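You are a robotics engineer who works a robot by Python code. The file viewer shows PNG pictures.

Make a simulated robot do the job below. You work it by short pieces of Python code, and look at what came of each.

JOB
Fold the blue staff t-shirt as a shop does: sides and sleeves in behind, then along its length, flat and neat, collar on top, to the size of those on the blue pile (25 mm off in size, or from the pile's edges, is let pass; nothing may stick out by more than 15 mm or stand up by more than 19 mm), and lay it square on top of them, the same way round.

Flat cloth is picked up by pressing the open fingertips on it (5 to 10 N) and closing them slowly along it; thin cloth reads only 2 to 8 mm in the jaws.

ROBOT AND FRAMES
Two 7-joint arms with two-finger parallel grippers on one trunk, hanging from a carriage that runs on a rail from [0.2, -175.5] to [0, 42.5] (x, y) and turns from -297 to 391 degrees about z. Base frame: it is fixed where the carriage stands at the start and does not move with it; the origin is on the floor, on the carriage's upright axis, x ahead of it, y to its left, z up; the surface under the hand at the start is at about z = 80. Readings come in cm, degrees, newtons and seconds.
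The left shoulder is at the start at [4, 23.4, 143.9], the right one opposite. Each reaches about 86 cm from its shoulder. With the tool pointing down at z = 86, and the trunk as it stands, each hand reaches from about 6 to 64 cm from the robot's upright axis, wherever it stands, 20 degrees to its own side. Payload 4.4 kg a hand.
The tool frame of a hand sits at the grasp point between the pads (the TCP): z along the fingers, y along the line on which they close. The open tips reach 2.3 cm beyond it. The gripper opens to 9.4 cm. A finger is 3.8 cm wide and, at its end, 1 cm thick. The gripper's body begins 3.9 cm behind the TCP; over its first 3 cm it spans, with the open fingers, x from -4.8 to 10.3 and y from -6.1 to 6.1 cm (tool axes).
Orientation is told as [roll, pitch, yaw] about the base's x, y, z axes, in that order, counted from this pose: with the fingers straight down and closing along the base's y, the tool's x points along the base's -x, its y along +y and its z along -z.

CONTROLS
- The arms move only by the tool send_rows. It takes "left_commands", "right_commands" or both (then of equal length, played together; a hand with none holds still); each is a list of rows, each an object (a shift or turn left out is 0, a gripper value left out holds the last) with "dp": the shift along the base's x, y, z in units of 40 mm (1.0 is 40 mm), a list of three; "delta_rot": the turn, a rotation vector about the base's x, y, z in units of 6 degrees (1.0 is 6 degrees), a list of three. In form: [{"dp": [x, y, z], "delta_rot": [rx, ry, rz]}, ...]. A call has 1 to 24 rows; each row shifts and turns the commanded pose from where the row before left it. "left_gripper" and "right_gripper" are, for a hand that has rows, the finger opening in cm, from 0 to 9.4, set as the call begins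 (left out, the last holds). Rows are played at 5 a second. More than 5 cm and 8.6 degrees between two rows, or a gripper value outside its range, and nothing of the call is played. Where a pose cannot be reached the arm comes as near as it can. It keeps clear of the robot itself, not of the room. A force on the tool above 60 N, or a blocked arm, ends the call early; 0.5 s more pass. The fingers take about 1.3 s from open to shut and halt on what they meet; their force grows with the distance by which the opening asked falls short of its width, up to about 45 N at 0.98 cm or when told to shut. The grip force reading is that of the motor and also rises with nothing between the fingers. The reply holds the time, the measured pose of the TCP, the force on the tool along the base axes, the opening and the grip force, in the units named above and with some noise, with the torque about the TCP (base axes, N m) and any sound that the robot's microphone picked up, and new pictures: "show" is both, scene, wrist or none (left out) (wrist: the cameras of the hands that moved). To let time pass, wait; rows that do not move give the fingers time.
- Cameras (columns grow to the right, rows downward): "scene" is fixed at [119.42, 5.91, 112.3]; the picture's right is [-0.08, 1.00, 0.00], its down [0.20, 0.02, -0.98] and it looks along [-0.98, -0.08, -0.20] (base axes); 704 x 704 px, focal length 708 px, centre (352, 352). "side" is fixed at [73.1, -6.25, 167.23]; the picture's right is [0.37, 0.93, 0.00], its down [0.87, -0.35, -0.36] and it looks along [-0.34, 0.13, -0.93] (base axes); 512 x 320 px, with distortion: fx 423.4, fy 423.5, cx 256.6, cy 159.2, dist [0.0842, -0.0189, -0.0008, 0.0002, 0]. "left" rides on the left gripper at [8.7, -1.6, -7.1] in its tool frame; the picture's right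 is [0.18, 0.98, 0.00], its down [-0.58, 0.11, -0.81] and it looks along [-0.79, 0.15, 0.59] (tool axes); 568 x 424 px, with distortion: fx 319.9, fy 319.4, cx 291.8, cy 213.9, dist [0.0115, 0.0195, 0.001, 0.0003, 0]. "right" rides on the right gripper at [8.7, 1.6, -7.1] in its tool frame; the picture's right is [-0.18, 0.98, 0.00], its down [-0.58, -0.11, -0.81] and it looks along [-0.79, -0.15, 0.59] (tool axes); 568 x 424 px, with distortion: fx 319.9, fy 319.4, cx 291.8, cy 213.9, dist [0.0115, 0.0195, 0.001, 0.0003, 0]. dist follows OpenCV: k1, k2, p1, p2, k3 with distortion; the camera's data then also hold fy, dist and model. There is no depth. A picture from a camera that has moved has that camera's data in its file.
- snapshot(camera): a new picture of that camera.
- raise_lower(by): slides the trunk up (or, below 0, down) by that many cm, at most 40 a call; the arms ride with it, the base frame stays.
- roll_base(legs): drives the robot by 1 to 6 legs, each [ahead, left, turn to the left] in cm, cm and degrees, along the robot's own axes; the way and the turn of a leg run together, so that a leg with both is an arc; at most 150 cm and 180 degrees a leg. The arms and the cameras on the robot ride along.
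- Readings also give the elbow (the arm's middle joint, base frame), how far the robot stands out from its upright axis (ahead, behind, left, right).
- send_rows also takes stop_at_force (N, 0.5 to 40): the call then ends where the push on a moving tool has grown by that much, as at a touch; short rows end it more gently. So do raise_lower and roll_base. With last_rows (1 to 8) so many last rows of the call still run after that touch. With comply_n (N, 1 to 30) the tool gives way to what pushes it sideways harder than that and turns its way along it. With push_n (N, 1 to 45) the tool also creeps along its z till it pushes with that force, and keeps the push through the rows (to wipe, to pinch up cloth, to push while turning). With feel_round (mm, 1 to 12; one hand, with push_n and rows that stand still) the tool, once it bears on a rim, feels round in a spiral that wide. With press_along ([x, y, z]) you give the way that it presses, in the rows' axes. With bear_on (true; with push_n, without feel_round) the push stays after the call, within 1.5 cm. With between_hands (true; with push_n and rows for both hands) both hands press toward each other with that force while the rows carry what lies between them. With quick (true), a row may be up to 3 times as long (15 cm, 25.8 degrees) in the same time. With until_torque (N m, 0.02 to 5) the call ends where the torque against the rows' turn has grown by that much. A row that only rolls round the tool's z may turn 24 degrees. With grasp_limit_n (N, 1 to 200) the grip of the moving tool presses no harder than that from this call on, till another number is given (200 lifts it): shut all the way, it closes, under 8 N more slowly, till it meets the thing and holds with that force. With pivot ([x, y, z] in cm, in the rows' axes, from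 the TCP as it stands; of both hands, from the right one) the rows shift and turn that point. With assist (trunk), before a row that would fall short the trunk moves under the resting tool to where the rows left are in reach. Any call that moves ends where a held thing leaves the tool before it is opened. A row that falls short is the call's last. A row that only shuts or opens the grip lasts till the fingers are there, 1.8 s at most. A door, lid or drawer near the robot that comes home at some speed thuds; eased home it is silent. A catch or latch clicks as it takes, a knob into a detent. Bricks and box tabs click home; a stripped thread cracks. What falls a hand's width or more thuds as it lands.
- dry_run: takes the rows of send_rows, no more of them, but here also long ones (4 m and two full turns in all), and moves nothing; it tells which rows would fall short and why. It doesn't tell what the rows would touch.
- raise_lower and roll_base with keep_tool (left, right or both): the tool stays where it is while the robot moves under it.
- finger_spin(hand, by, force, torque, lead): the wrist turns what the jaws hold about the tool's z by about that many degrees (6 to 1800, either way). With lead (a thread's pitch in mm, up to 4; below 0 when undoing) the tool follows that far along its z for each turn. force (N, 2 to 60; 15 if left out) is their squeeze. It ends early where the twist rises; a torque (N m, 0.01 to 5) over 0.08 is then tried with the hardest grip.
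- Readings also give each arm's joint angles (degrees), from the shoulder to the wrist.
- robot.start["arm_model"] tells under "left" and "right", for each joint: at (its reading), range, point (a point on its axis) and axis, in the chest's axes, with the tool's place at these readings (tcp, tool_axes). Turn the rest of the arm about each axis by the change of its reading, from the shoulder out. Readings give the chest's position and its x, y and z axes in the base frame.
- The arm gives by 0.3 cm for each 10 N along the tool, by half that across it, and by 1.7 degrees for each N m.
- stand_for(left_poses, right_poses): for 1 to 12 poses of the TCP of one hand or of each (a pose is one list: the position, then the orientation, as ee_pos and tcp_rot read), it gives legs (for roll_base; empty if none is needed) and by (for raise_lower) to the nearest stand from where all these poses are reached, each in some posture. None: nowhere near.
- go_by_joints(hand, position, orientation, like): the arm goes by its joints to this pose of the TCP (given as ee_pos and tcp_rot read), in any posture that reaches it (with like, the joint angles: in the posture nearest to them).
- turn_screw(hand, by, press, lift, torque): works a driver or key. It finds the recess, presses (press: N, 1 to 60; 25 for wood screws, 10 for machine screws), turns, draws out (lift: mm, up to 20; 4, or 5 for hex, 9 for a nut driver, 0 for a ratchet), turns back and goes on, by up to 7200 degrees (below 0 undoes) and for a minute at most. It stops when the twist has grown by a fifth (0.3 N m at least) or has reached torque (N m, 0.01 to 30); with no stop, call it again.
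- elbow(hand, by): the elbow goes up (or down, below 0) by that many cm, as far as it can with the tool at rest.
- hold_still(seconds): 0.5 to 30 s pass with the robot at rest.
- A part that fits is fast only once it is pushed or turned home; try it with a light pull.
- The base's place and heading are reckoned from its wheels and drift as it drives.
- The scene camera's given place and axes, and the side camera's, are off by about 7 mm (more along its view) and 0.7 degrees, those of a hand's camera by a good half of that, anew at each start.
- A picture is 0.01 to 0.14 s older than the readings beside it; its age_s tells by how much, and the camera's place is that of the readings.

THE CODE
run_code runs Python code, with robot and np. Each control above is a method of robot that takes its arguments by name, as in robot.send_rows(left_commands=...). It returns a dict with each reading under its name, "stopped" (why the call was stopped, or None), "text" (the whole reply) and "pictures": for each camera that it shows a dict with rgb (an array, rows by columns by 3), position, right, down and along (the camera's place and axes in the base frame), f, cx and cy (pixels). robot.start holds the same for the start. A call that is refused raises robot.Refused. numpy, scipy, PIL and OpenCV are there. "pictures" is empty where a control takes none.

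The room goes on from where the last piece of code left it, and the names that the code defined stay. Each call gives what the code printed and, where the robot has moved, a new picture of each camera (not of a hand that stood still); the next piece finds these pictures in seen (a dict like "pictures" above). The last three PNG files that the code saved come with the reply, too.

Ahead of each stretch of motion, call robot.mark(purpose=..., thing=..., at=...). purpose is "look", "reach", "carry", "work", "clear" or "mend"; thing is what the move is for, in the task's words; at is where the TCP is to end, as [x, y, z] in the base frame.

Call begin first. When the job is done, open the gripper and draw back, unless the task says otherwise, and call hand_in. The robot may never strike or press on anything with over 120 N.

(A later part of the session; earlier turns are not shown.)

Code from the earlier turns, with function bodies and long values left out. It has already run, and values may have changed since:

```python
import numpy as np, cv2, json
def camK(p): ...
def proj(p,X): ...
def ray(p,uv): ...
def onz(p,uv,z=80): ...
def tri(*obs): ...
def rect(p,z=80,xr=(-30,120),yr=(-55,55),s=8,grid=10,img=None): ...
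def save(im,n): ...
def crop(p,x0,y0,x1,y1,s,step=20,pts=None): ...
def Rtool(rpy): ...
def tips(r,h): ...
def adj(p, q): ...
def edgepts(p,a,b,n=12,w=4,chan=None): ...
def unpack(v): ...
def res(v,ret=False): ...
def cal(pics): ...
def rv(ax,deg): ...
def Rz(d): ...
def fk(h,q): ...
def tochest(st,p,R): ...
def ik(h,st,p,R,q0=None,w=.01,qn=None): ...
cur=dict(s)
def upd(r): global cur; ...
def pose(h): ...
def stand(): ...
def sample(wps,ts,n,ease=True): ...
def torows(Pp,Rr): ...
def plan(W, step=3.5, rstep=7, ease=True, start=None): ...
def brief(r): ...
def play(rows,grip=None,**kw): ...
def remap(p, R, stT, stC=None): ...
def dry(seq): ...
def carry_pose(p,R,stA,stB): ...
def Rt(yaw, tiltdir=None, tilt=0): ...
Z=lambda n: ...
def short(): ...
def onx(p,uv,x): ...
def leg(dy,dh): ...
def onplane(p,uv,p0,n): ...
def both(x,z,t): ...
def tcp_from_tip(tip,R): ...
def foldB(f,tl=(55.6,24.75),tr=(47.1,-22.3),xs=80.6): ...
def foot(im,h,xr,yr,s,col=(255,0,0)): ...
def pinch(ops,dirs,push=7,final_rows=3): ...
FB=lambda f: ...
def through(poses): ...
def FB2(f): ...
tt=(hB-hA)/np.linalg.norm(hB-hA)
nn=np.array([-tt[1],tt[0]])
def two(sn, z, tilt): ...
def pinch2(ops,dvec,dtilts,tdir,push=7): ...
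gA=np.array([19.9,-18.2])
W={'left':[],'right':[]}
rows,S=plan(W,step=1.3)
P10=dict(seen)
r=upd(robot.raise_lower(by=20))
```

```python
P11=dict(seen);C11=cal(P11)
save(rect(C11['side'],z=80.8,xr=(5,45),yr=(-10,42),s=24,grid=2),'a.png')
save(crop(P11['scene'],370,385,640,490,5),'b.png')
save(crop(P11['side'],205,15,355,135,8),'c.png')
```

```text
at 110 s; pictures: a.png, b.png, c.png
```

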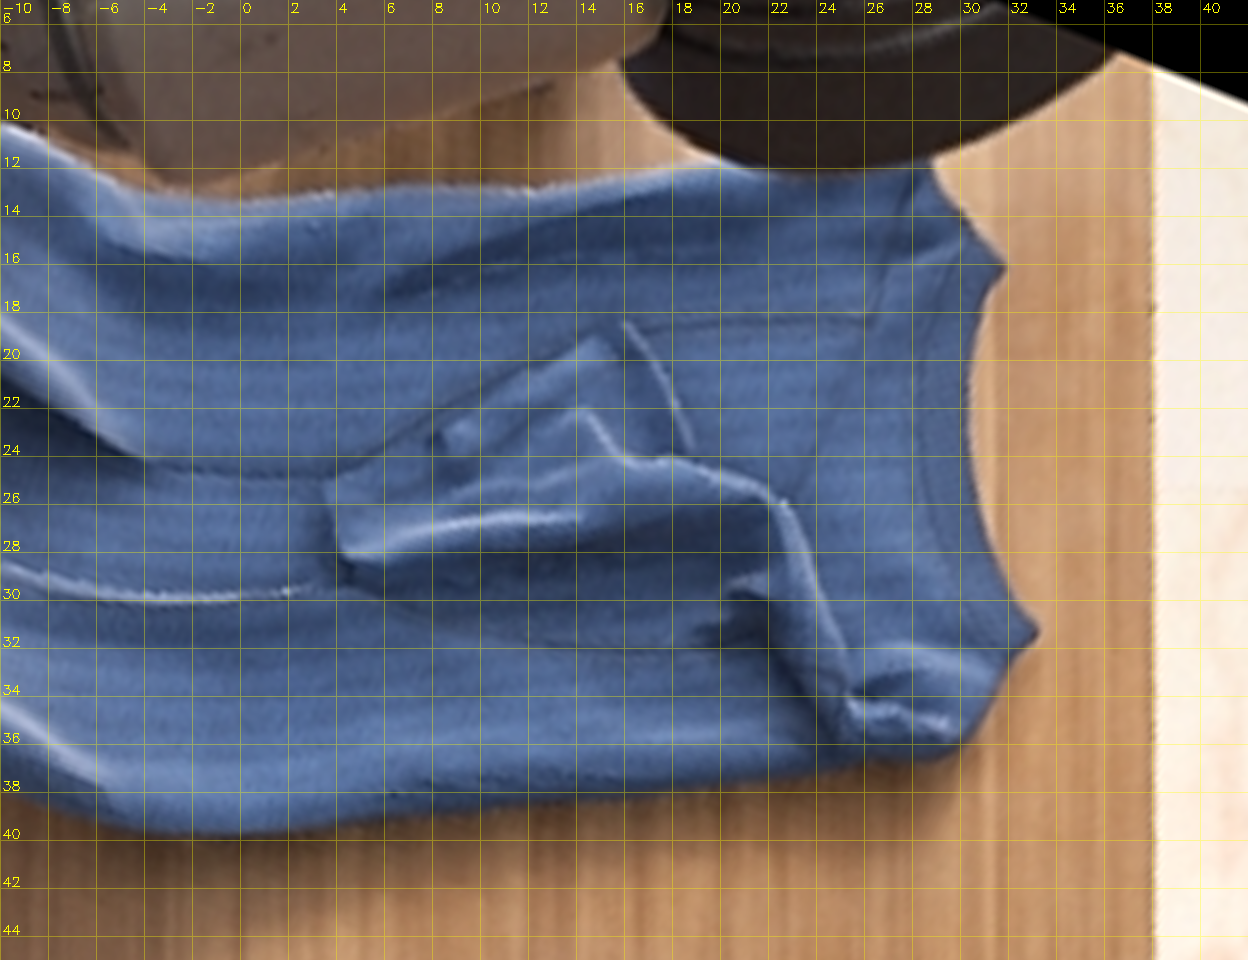

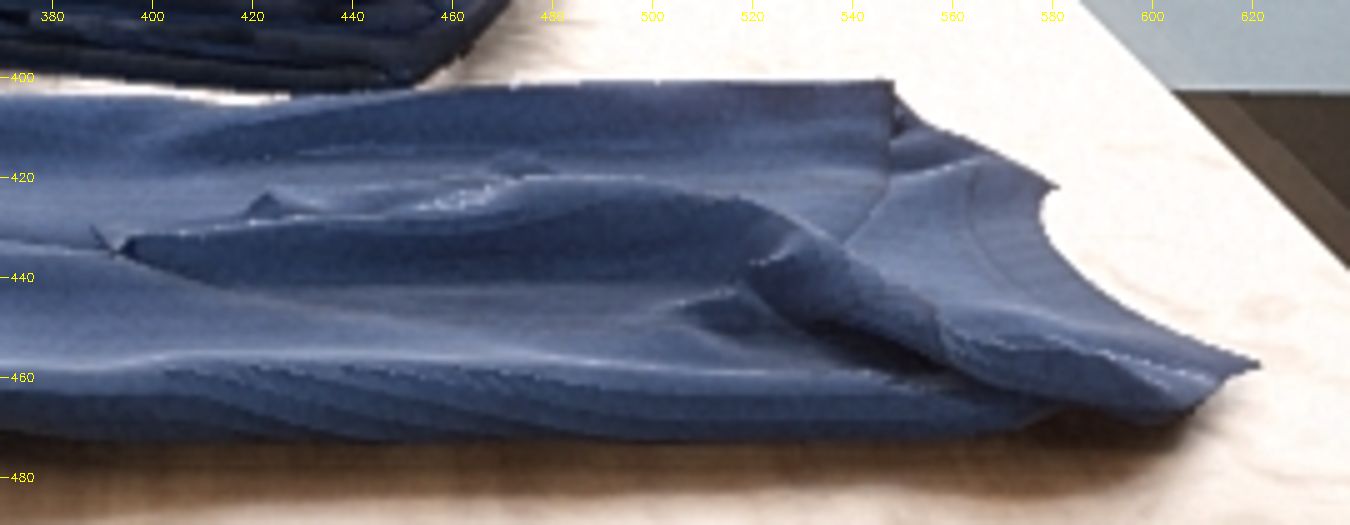

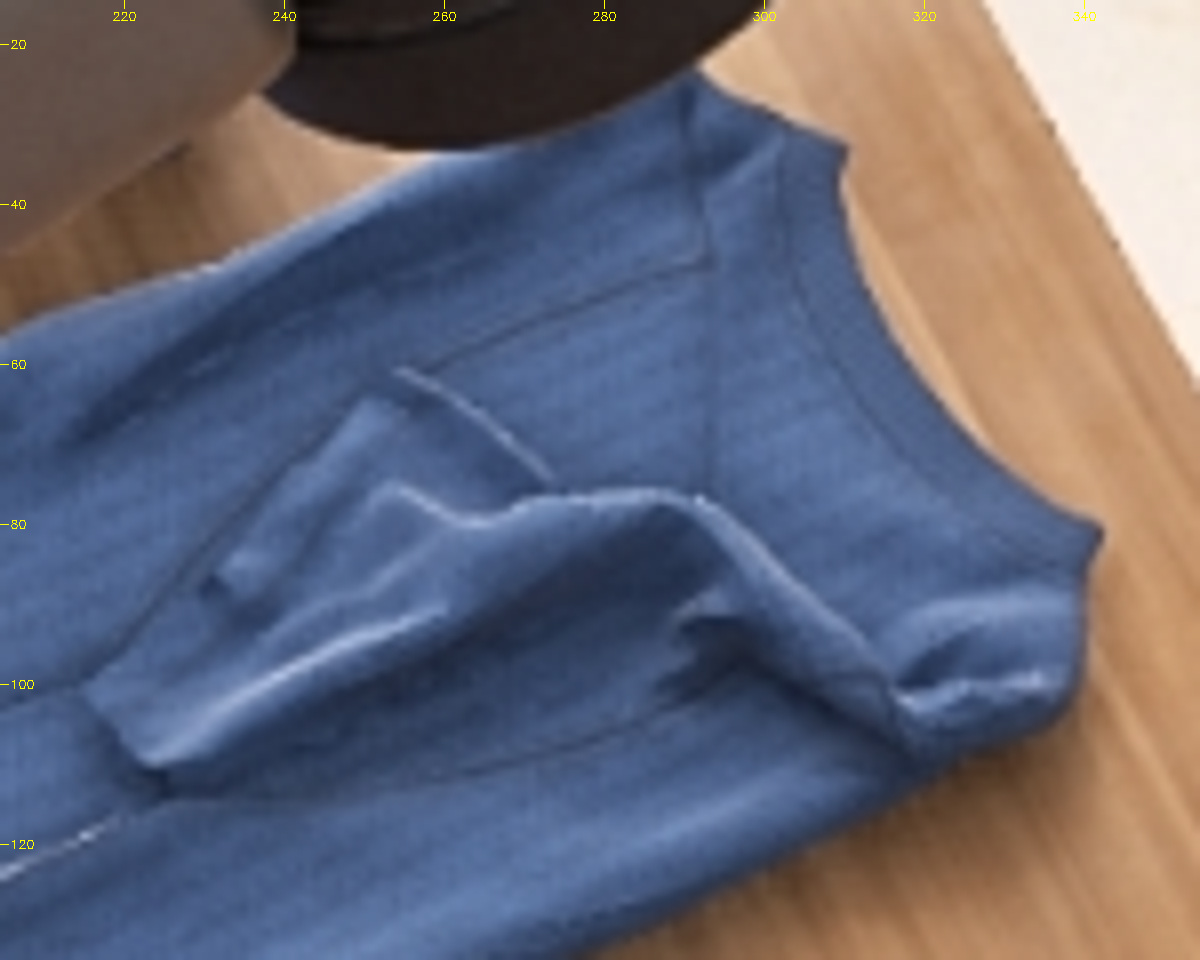

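```python
e_=gA+43.5*nn
robot.mark(purpose='work',thing='hem of the blue staff t-shirt',at=[float(e_[0]),float(e_[1]+1.5),84.5])
r=upd(robot.roll_base(legs=[leg(41.8-stand()[0],0)])); brief(r)
def tips2(sn,hgt,tilt,lat=0):
    d=two(sn,80+hgt,tilt); return {h:(tcp_from_tip(np.array(p)+np.r_[tt*lat,0],R),R) for h,(p,R) in d.items()}
W={'left':[],'right':[]}
for a in[(18,25.5,-8),(26,21.5,-20),(33,15,-30),(37,10.5,-36)]:
    d=tips2(*a)
    for h in d: W[h].append(d[h])
dry([(stand(),{h:W[h][i] for h in W}) for i in range(4)]+[(stand(),tips2(43.5,2.5,-42))])
rows,S=plan(W,step=2.2)
r=play(rows); brief(r)
```

```text
stopped: None t 112.3 stand [-0.22, 41.6, -57.7] 146.97
  left [37.55, -5.83, 107.72] [-4.1, -0.1, -174.7] F [0.7, 2.4, -1.5] open 0.43 28.0 elb [44.1, 21.8, 138.01] q [77.8, 9.5, -111.0, 58.6, 93.3, -68.0, -66.8]
  right [20.32, -7.52, 107.65] [3.8, 0.1, 4.9] F [1.4, 0.4, -1.0] open 0.39 45.0 elb [-11.7, -2.6, 123.0] q [46.1, 19.7, -60.1, 84.1, 51.7, -96.0, -10.9]
every row is in reach
stopped: None t 116.7 stand [-0.22, 41.65, -57.7] 147.04
  left [33.57, 21.52, 92.3] [35.7, -0.1, -175.0] F [-0.4, 0.0, 0.5] open 0.39 45.4 elb [52.8, 46.4, 126.2] q [46.7, 43.7, -114.7, 105.9, -11.1, -46.0, 1.2]
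  right [16.48, 20.05, 92.38] [-36.0, 0.1, 5.0] F [0.3, -1.4, -2.8] open 0.39 45.3 elb [-11.0, 12.1, 112.7] q [24.3, 7.2, -96.0, 91.5, -7.4, -100.8, 29.5]
  left joints allow a turn about the tool's z of: [200.0, -300.0]
  right joints allow a turn about the tool's z of: [180.0, -250.0]
at 117 s; pictures: scene, right, left, side
```

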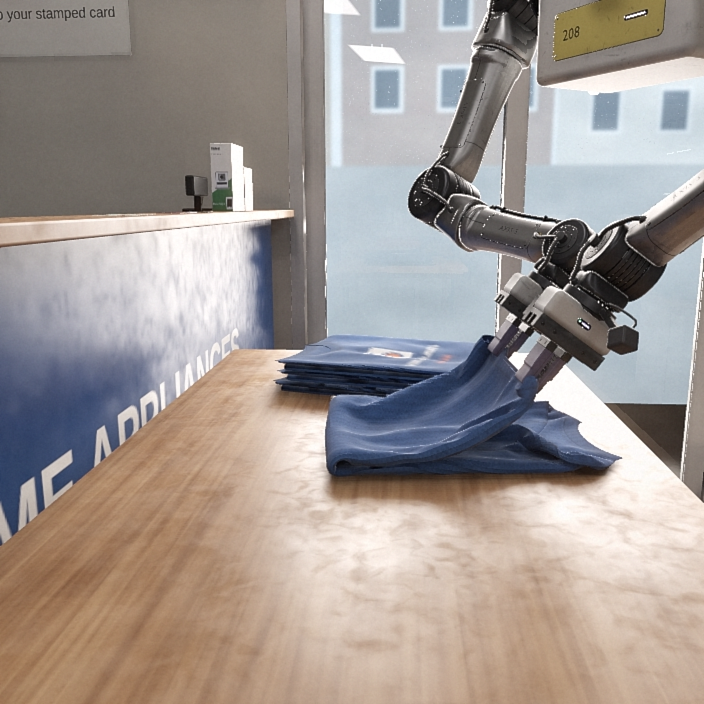

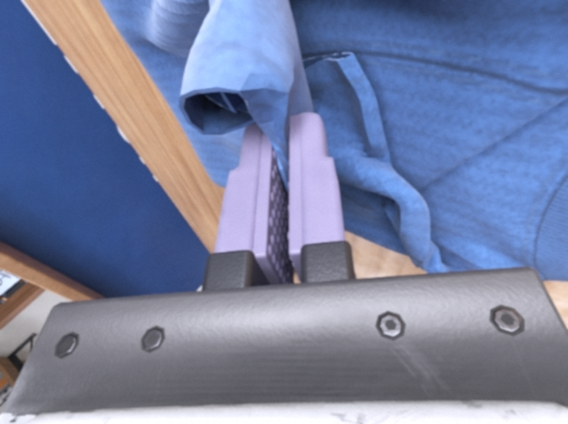

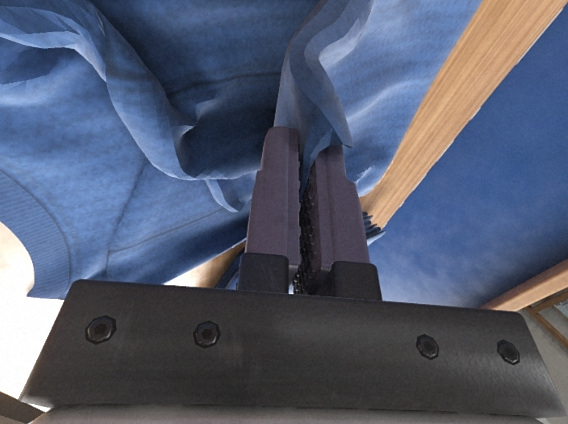

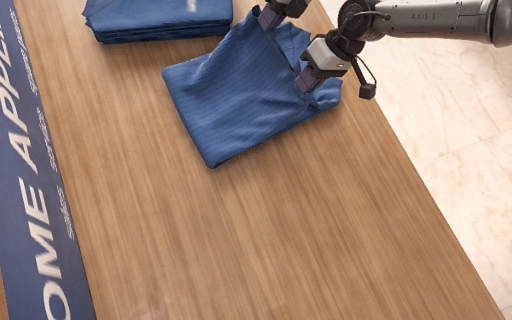

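```python
P12=dict(seen);C12=cal(P12)
save(rect(C12['side'],z=81.2,xr=(0,45),yr=(-12,42),s=22,grid=2),'a.png')
save(crop(P12['scene'],315,315,635,490,4),'b.png')
print(tri((C12['scene'],(329,474)),(C12['side'],(211,168.5))),tri((C12['scene'],(331,396)),(C12['side'],(162,70))))
print(onz(C12['right'],[(345,52)],82))
```

```text
(array([40.58, -3.19, 80.71]), [array([ 1.2, -0.1]), array([-0.6,  0.3])]) (array([14.55, -5.57, 83.21]), [array([ 1.1, -0.1]), array([-0.7,  0.3])])
[[17.39 16.22 82.  ]]
at 117 s; pictures: a.png, b.png
```

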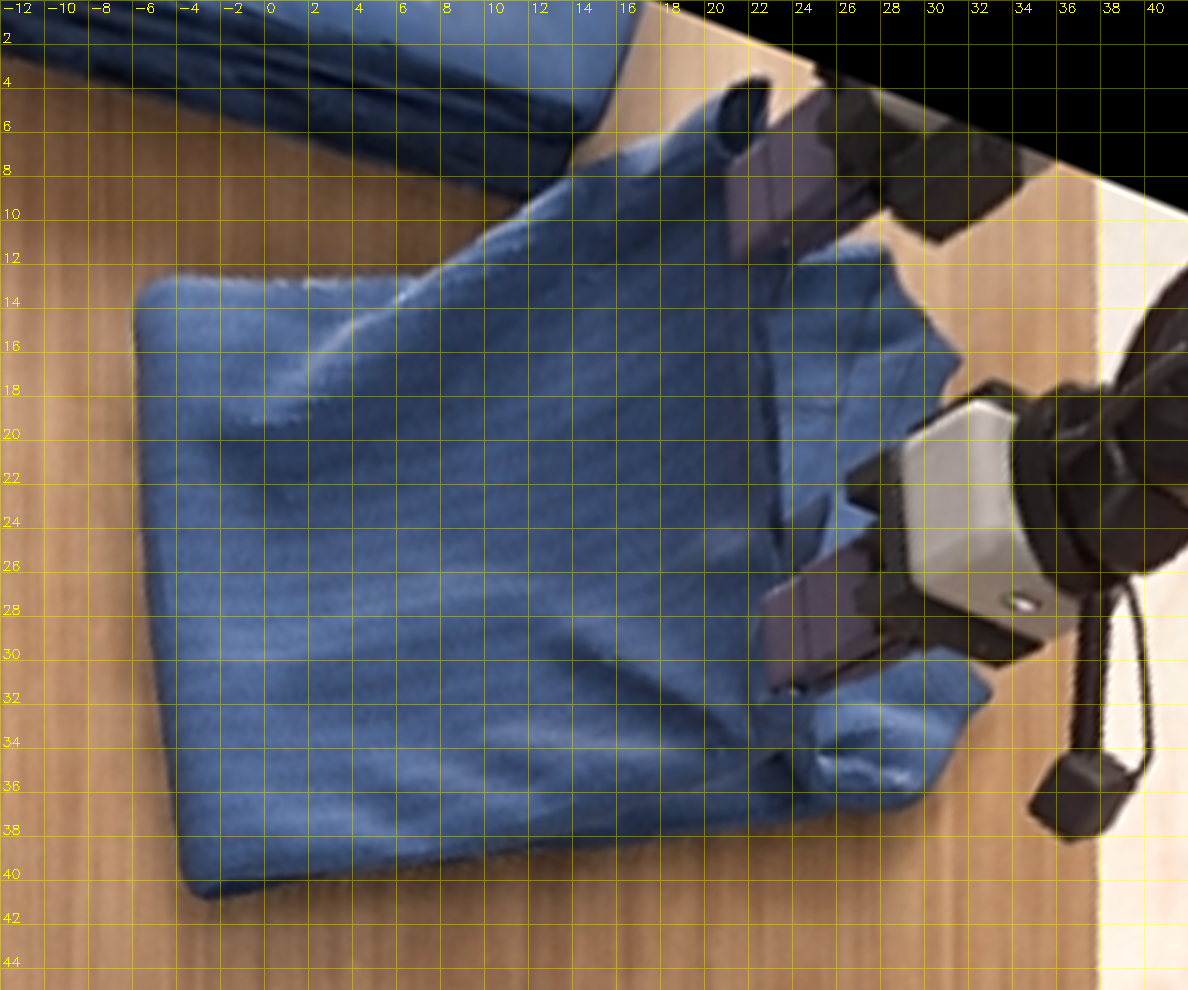

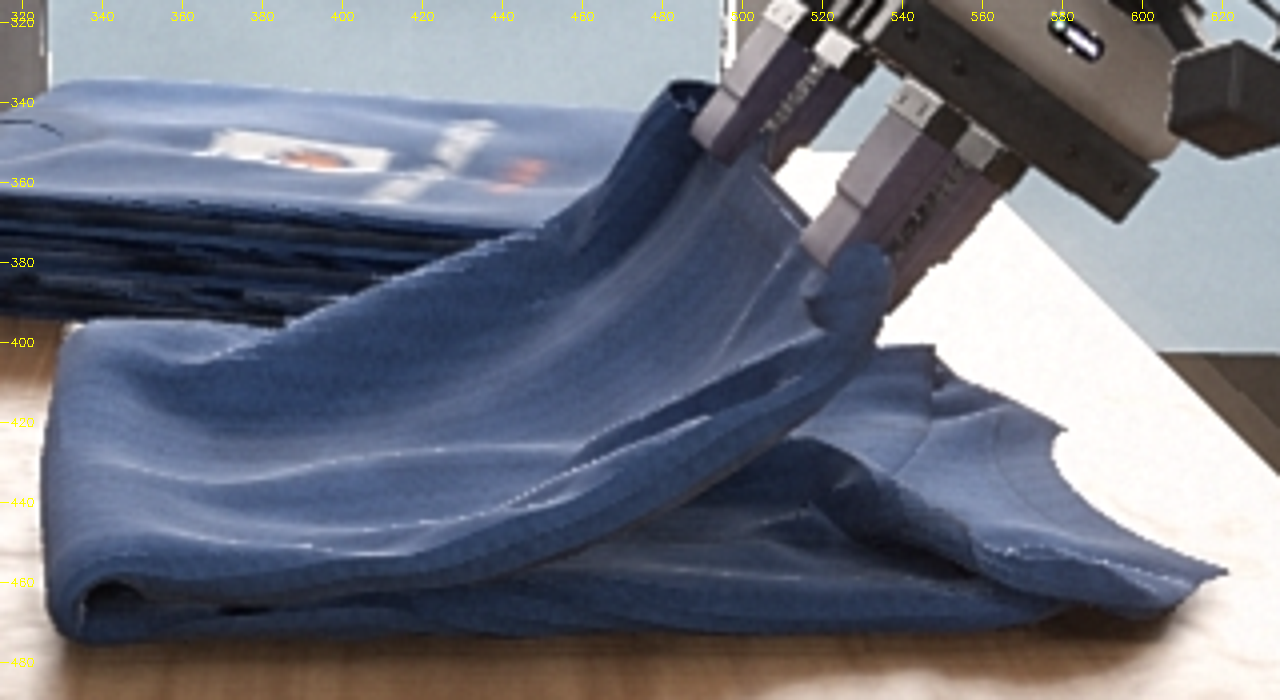

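```python
W={'left':[],'right':[]}
for a in[(41,6,-40),(44,2.8,-42)]:
    d=tips2(*a)
    for h in d: W[h].append(d[h])
rows,S=plan(W,step=1.5)
r=play(rows); brief(r)
```

```text
stopped: None t 118.9 stand [-0.22, 41.65, -57.7] 147.04
  left [32.97, 28.59, 84.58] [42.2, 0.1, -174.7] F [1.0, 0.2, 0.0] open 0.39 45.1 elb [49.2, 52.1, 121.3] q [29.8, 43.8, -109.7, 93.4, -40.4, -42.3, 18.8]
  right [15.85, 27.19, 84.48] [-41.9, 0.1, 5.3] F [-0.1, -2.6, -2.4] open 0.39 44.9 elb [-8.6, 20.4, 111.0] q [15.6, -2.7, -102.1, 68.9, -17.1, -94.4, 38.4]
  left joints allow a turn about the tool's z of: [210.0, -330.0]
  right joints allow a turn about the tool's z of: [160.0, -170.0]
at 119 s; pictures: scene, right, left, side
```

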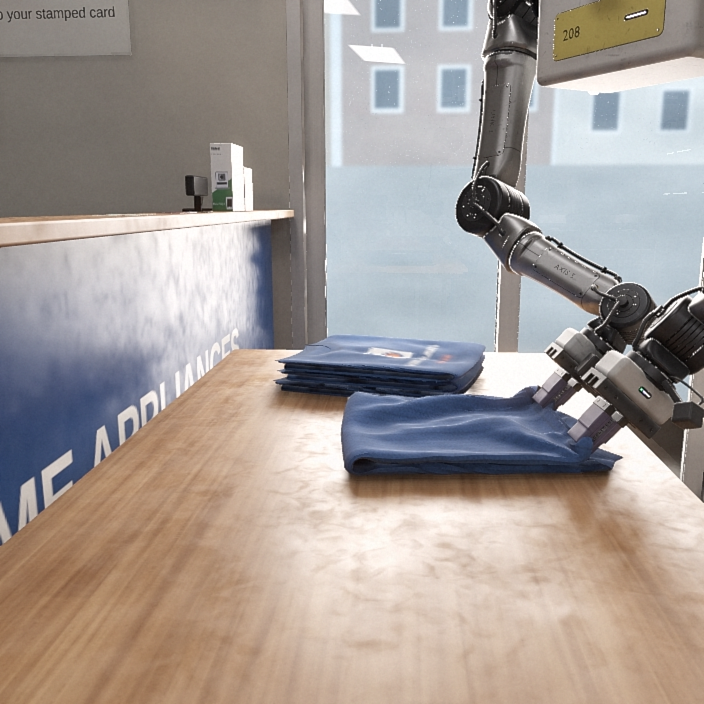

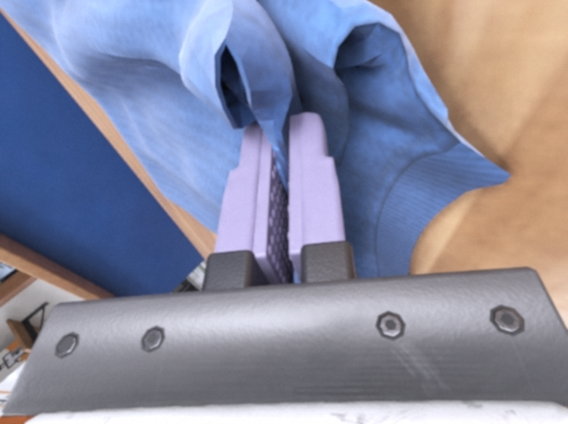

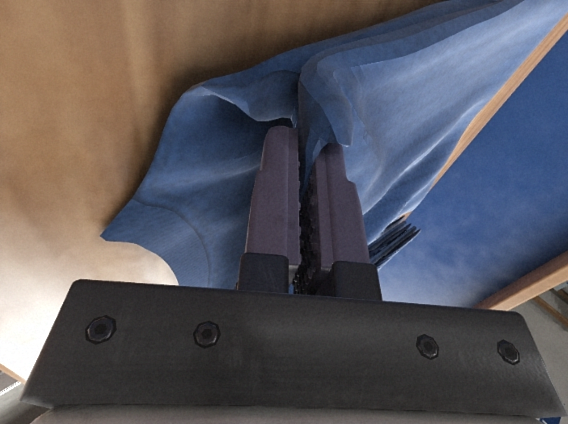

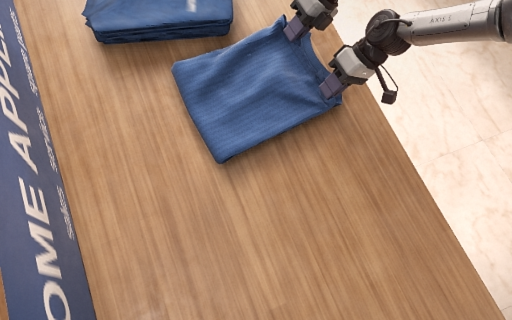

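```python
P13=dict(seen);C13=cal(P13)
save(rect(C13['side'],z=81.5,xr=(0,45),yr=(-12,42),s=22,grid=2),'a.png')
save(crop(P13['scene'],315,345,635,490,4),'b.png')
```

```text
at 119 s; pictures: a.png, b.png
```

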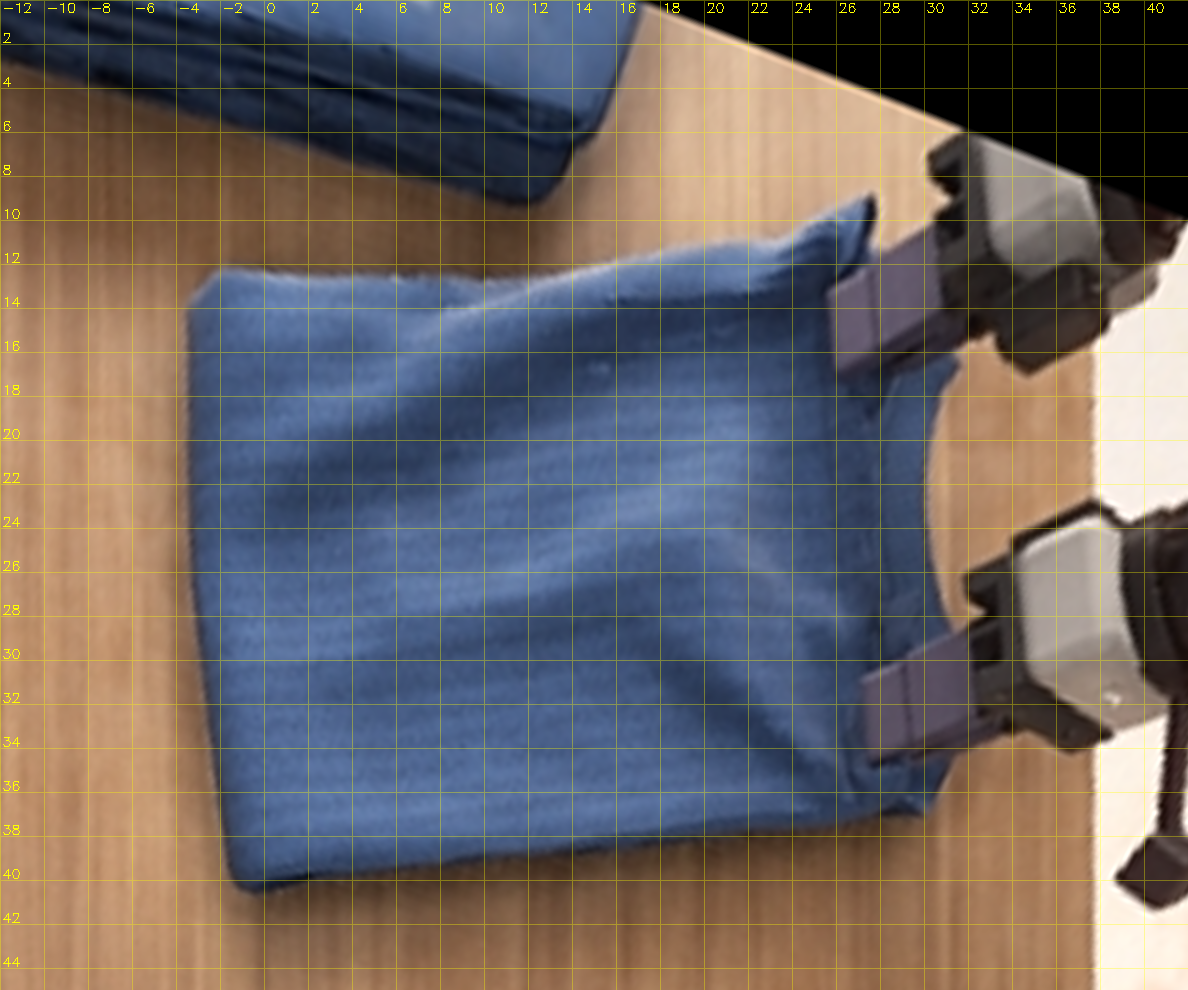

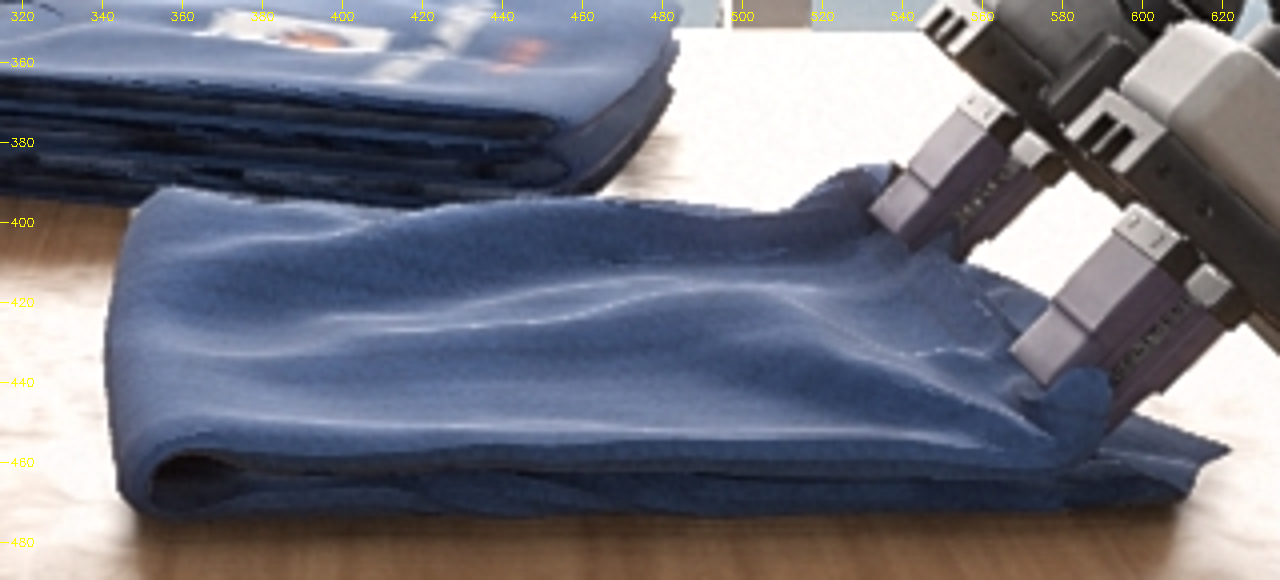

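```python
d=tips2(45,2.3,-42,lat=.2)
rows,S=plan({h:[d[h]] for h in d},step=.6)
r=play(rows); short()
r=upd(robot.send_rows(left_commands=Z(1),right_commands=Z(1),left_gripper=2.0,right_gripper=2.0)); short()
robot.mark(purpose='reach',thing='folded blue staff t-shirt',at=[14.2,29.,83.])
W={'left':[],'right':[]}
for a,sp in[((47.6,3.6,-38),0),((48.5,6,-25),.7),((48,8,-10),1.3)]:
    d=tips2(*a)
    for h,sg in(('left',1),('right',-1)): W[h].append((d[h][0]+np.r_[tt*sp*sg,0],d[h][1]))
rows,S=plan(W,step=1.6)
r=play(rows); brief(r)
```

```text
120.0 ('l', [33.12, 29.63, 83.94], [0.6, -0.9, 1.5], 0.39, 44.8) ('r', [15.95, 28.13, 84.0], [-1.3, -1.3, -2.4], 0.39, 44.8)
120.8 ('l', [33.13, 29.65, 83.95], [0.7, -0.5, 1.3], 1.99, 0.0) ('r', [15.97, 28.16, 84.0], [-1.9, -1.0, -2.8], 1.99, 0.0)
stopped: None t 123.2 stand [-0.22, 41.65, -57.7] 146.96
  left [34.03, 31.54, 90.3] [9.8, -0.4, -174.9] F [1.4, 0.6, -0.8] open 1.99 0.0 elb [54.4, 46.3, 128.7] q [52.9, 45.9, -125.4, 109.9, 18.5, -48.1, -13.6]
  right [14.18, 29.88, 90.22] [-10.3, -0.4, 5.2] F [0.9, -1.2, -1.4] open 1.99 0.1 elb [-14.0, 16.1, 110.8] q [15.7, 7.8, -90.9, 95.0, 6.3, -91.4, 27.4]
  left joints allow a turn about the tool's z of: [180.0, -300.0]
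  right joints allow a turn about the tool's z of: [170.0, -250.0]
at 123 s; pictures: scene, right, left, side
```

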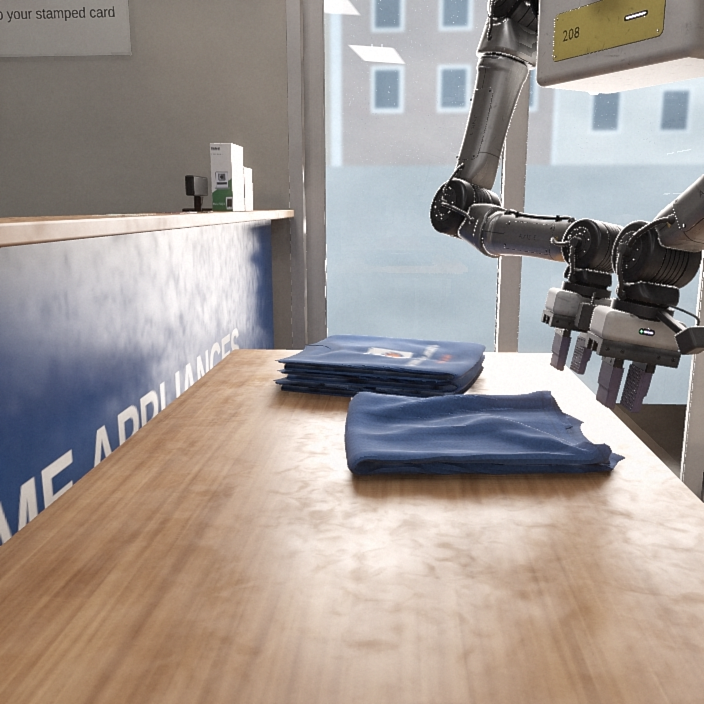

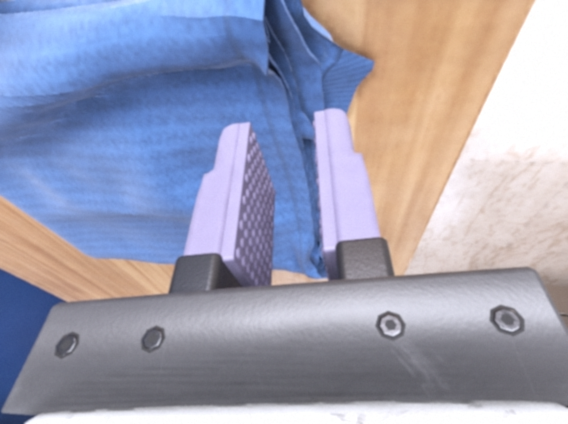

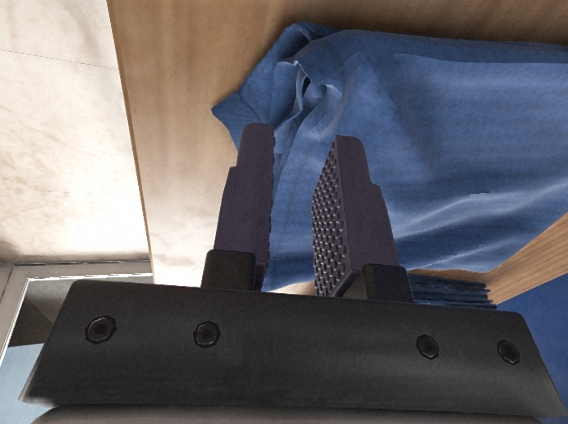

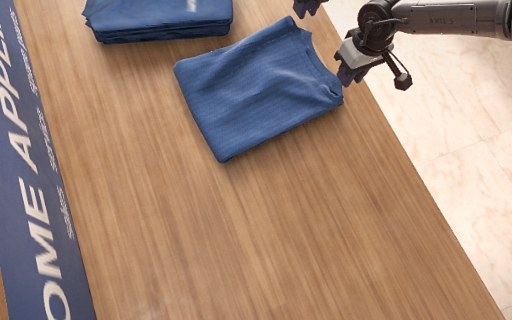

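```python
P14=dict(seen);C14=cal(P14)
xr=(6,42);yr=(20,38)
a=foot(rect(C14['right'],z=81,xr=xr,yr=yr,s=26,grid=2),'right',xr,yr,26)
b=foot(rect(C14['left'],z=81,xr=xr,yr=yr,s=26,grid=2),'left',xr,yr,26)
c=rect(C14['side'],z=81,xr=xr,yr=yr,s=26,grid=2)
save(np.hstack([a,b,c]),'a.png')
save(crop(P14['scene'],335,345,655,490,4),'b.png')
```

```text
at 123 s; pictures: a.png, b.png
```

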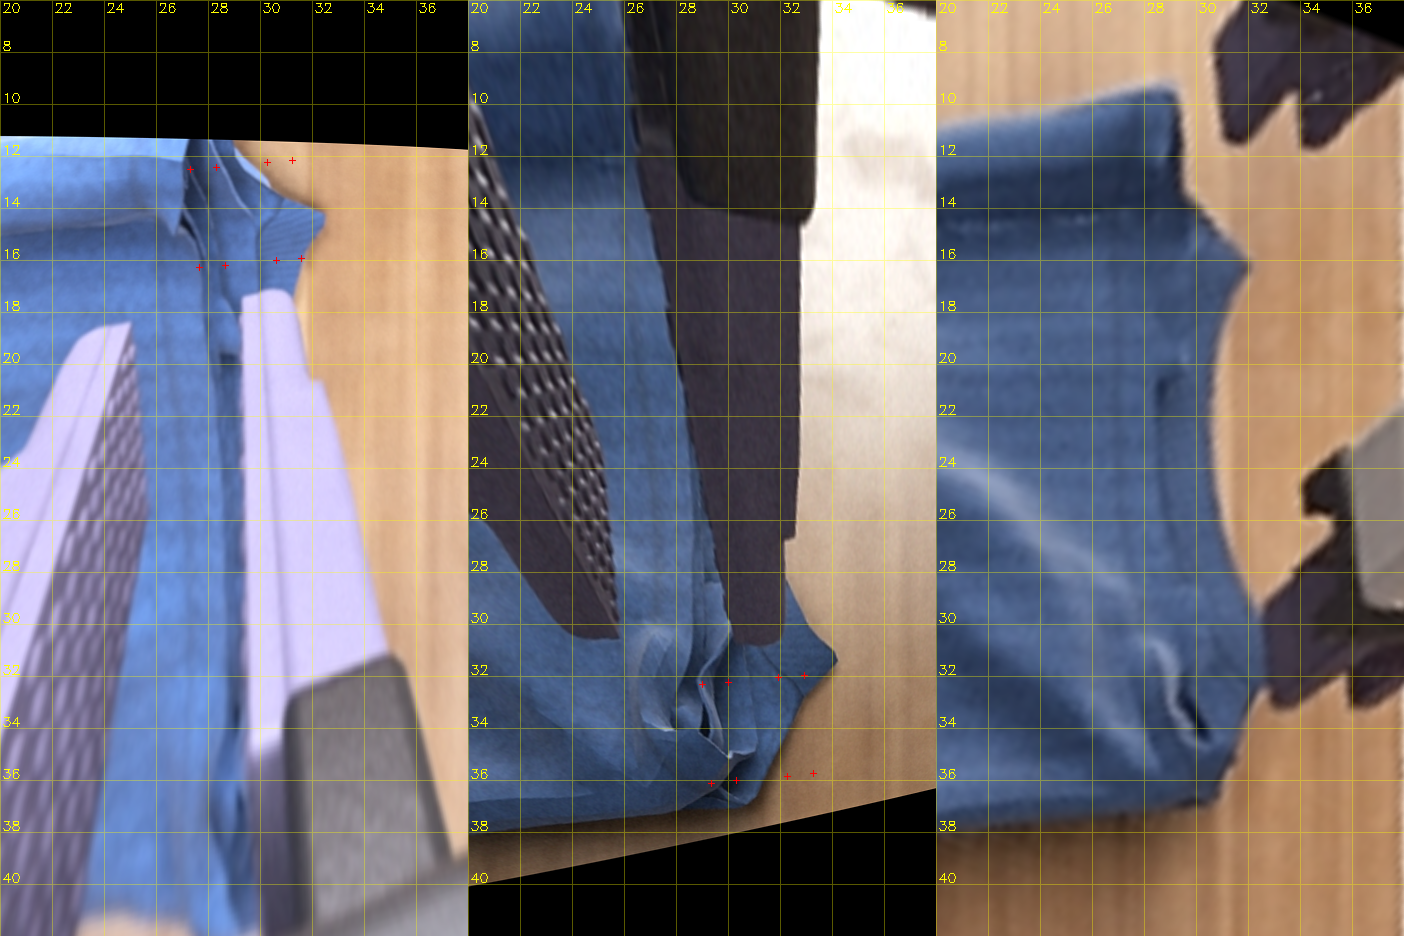

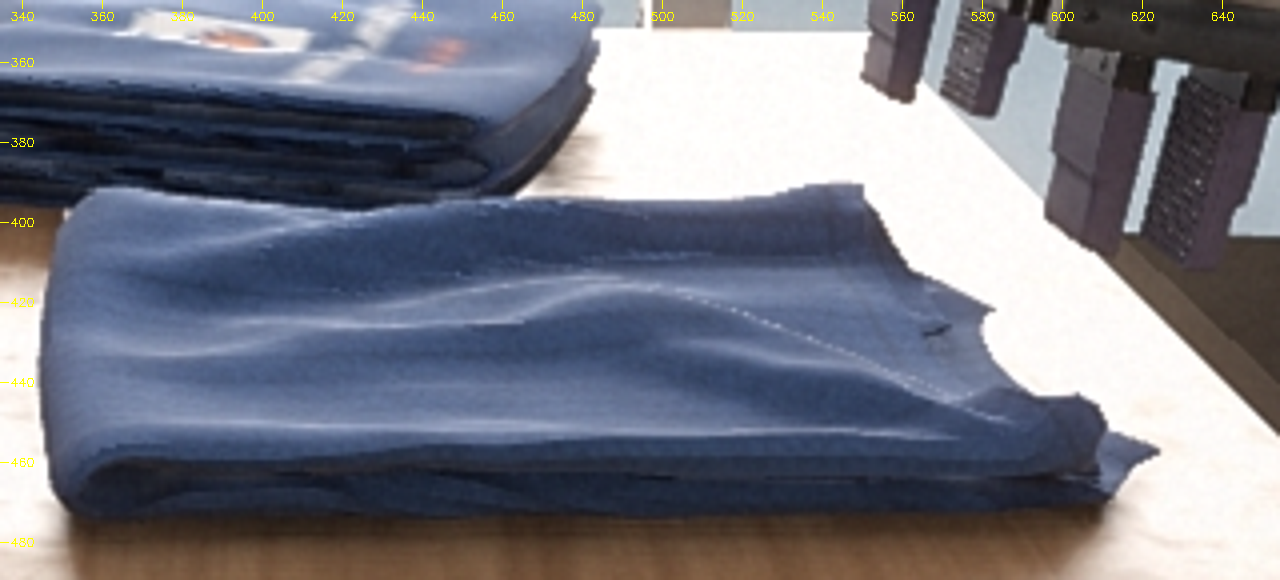

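```python
print(onz(C14['right'],[(373,63)],80.25),onz(C14['left'],[(212,109)],80.25),onz(C14['side'],[(312,32.5)],80.25))
yawP=5.6; tt=np.array([np.cos(np.radians(yawP)),np.sin(np.radians(yawP))]); nn=np.array([-tt[1],tt[0]])
YAW={'right':yawP,'left':yawP-180}
base={'right':np.array([12.75,25.3]),'left':np.array([35.4,27.0])}
def pose_inner(h,o,tilt,zin):
    # pose that puts the inner finger's pad edge at base[h], height zin; fingers lean toward the packet by tilt
    R=Rt(YAW[h],-nn,tilt); yv=R[:,1]*np.sign(R[:2,1]@nn)
    return np.r_[base[h],zin]+yv*o/2-2.3*R[:,2],R
op={'right':6.0,'left':5.9}
rows,S=plan({h:[pose_inner(h,op[h],8,85),pose_inner(h,op[h],8,81.9)] for h in op},step=1.5)
r=play(rows,grip=op); brief(r)
```

```text
[[14.77 32.49 80.25]] [[30.81 34.06 80.25]] [[15.82 32.53 80.25]]
stopped: None t 124.7 stand [-0.23, 41.65, -57.7] 147.04
  left [35.11, 30.22, 83.8] [8.0, 0.0, -174.5] F [0.1, 0.4, -0.7] open 5.89 0.1 elb [51.8, 44.0, 125.3] q [48.4, 39.1, -124.7, 94.4, 21.9, -40.6, -15.3]
  right [12.41, 28.52, 83.84] [-8.0, 0.0, 5.7] F [0.4, -1.0, 0.8] open 5.98 0.0 elb [-15.0, 16.1, 110.8] q [14.9, 9.0, -91.3, 84.7, 7.7, -79.1, 25.8]
  left joints allow a turn about the tool's z of: [180.0, -300.0]
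  right joints allow a turn about the tool's z of: [170.0, -240.0]
at 125 s; pictures: scene, right, left, side
```

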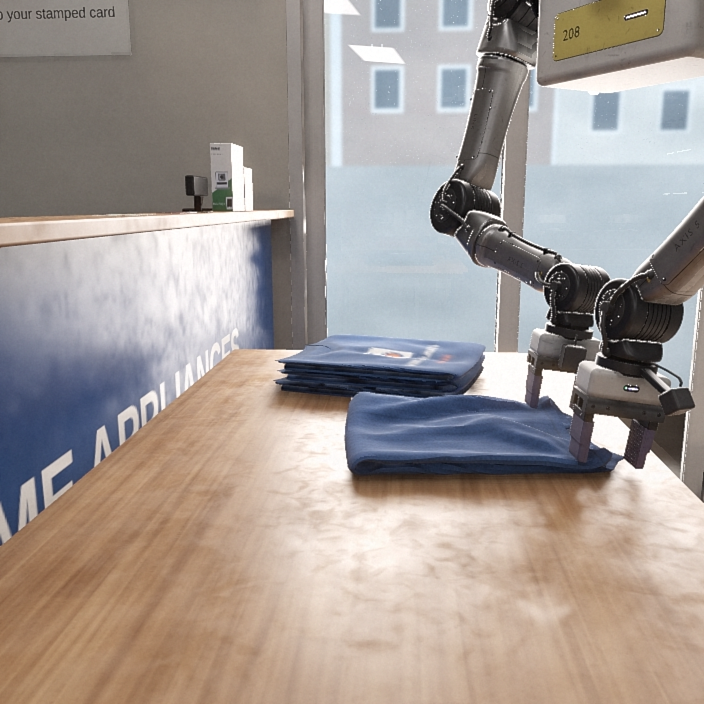

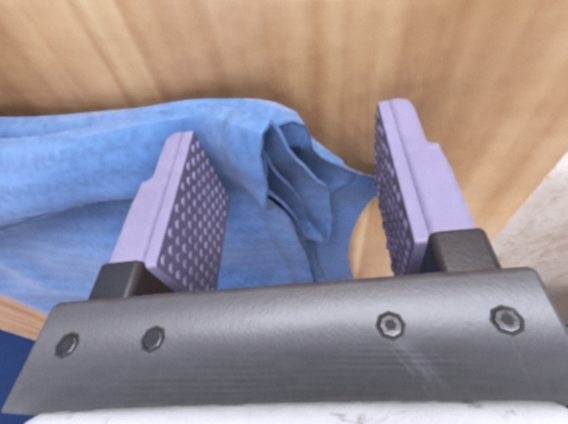

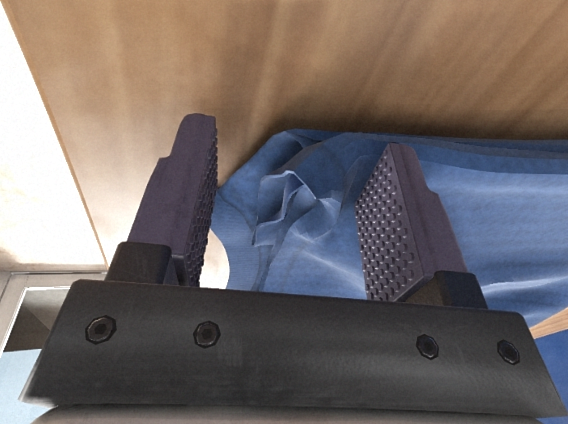

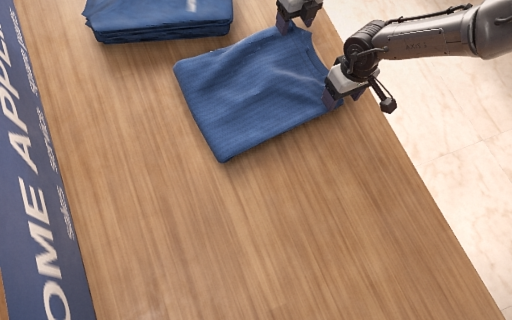

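```python
def fingers(h):
    p,R=pose(h);yv=R[:,1]*np.sign(R[:2,1]@nn);o=cur[h+'_opening']
    return p+2.3*R[:,2]-yv*o/2, p+2.3*R[:,2]+yv*(o/2+.6)
r=upd(robot.send_rows(left_commands=Z(5),right_commands=Z(5),push_n=7)); short()
for h in op: print(h,*fingers(h))
```

```text
126.1 ('l', [35.15, 30.07, 82.96], [-0.9, 0.9, 2.9], 5.89, 0.1) ('r', [12.47, 28.41, 82.89], [-1.1, -0.5, 2.7], 5.98, 0.4)
right [12.8  25.14 81.03] [12.15 31.62 80.11]
left [35.46 26.84 81.1 ] [34.85 33.24 80.18]
at 126 s; pictures: scene, right, left, side
```

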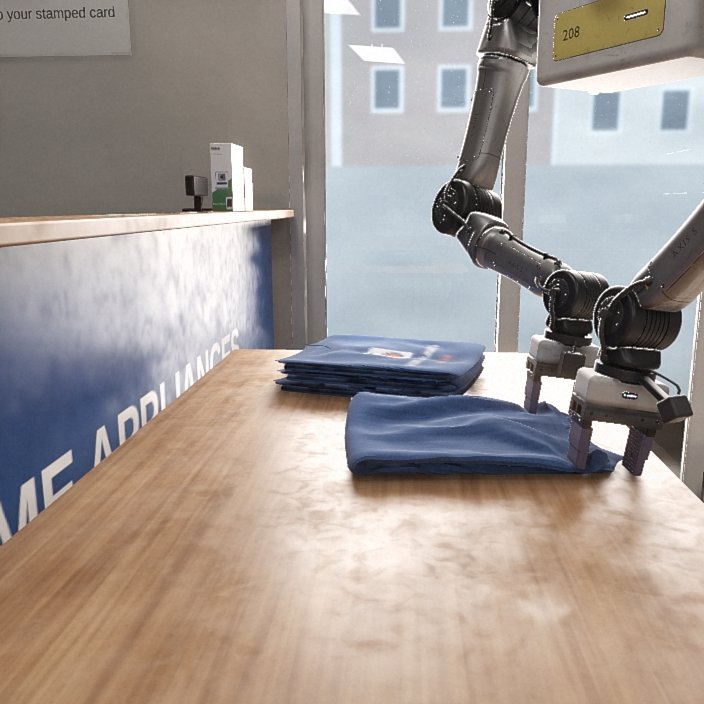

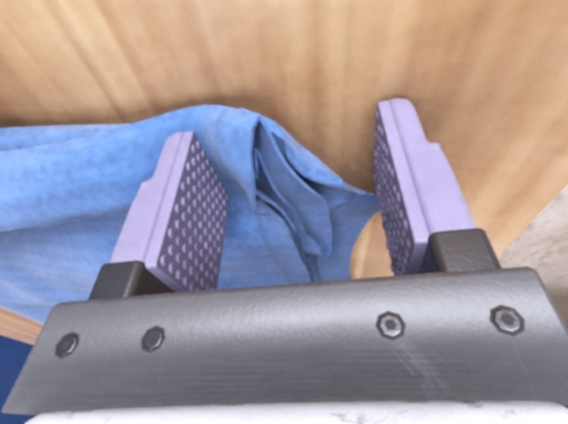

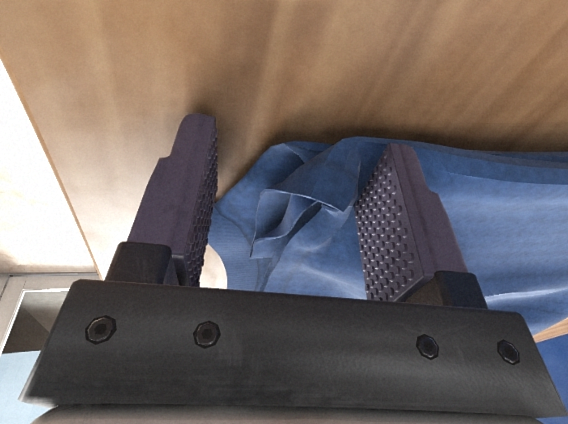

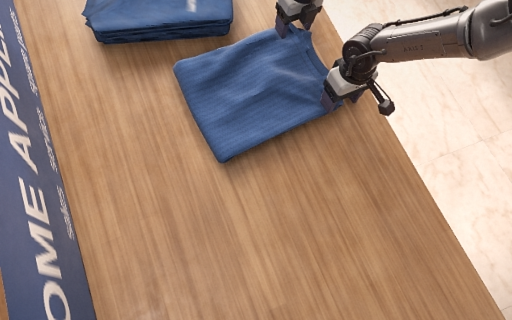

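```python
prev={h:pose_inner(h,op[h],8,81) for h in op}
for o,t in[(4.7,10),(3.4,13),(2.3,17.5),(0,18)]:
    a={}
    for h in op:
        nx=pose_inner(h,max(o,1.0),t,81)
        a[h+'_commands']=torows(np.array([prev[h][0],nx[0]]),np.array([prev[h][1],nx[1]]))+(Z(3) if o==0 else []); a[h+'_gripper']=o; prev[h]=nx
    r=upd(robot.send_rows(**a,push_n=7)); short(); print('   ',*[np.array(fingers(h))[:,1:].ravel() for h in op])
    if r['stopped']: print(r['stopped']);break
brief(r)
```

```text
126.9 ('l', [35.17, 29.59, 82.91], [-0.9, 2.1, 2.4], 4.69, 0.3) ('r', [12.53, 27.77, 82.87], [-1.6, -0.5, 4.0], 4.68, 0.0)
    [25.07 81.02 30.24 80.09] [26.9  81.05 32.08 80.14]
128.1 ('l', [35.22, 29.02, 82.87], [-0.5, 3.2, 4.0], 3.44, 1.6) ('r', [12.61, 27.21, 82.86], [0.5, -0.3, 2.8], 3.17, 0.6)
    [25.16 80.97 28.82 80.13] [26.83 81.03 30.74 80.1 ]
129.0 ('l', [35.29, 28.71, 82.85], [-0.1, 3.2, 5.1], 2.31, 2.1) ('r', [12.7, 27.14, 82.86], [0.9, 3.0, 5.7], 2.34, 3.1)
    [25.35 81.01 28.15 80.14] [26.93 81.   29.69 80.13]
130.8 ('l', [35.37, 27.9, 82.95], [0.4, 2.9, 5.8], 0.75, 18.4) ('r', [12.83, 26.05, 83.05], [-0.3, -1.7, 11.2], 0.89, 36.9)
    [24.89 81.02 26.3  80.54] [26.83 80.88 28.11 80.46]
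stopped: None t 130.8 stand [-0.22, 41.65, -57.7] 147.05
  left [35.37, 27.9, 82.95] [18.2, -0.2, -174.7] F [0.4, 2.9, 5.8] open 0.75 18.4 elb [50.9, 46.2, 123.6] q [42.3, 40.2, -117.6, 91.4, 6.5, -37.5, -9.3]
  right [12.83, 26.05, 83.05] [-18.8, -0.2, 5.3] F [-0.3, -1.7, 11.2] open 0.89 36.9 elb [-14.2, 16.5, 110.8] q [15.2, 7.7, -93.0, 80.9, -1.7, -81.5, 29.3]
  left joints allow a turn about the tool's z of: [190.0, -310.0]
  right joints allow a turn about the tool's z of: [180.0, -240.0]
at 131 s; pictures: scene, right, left, side
```

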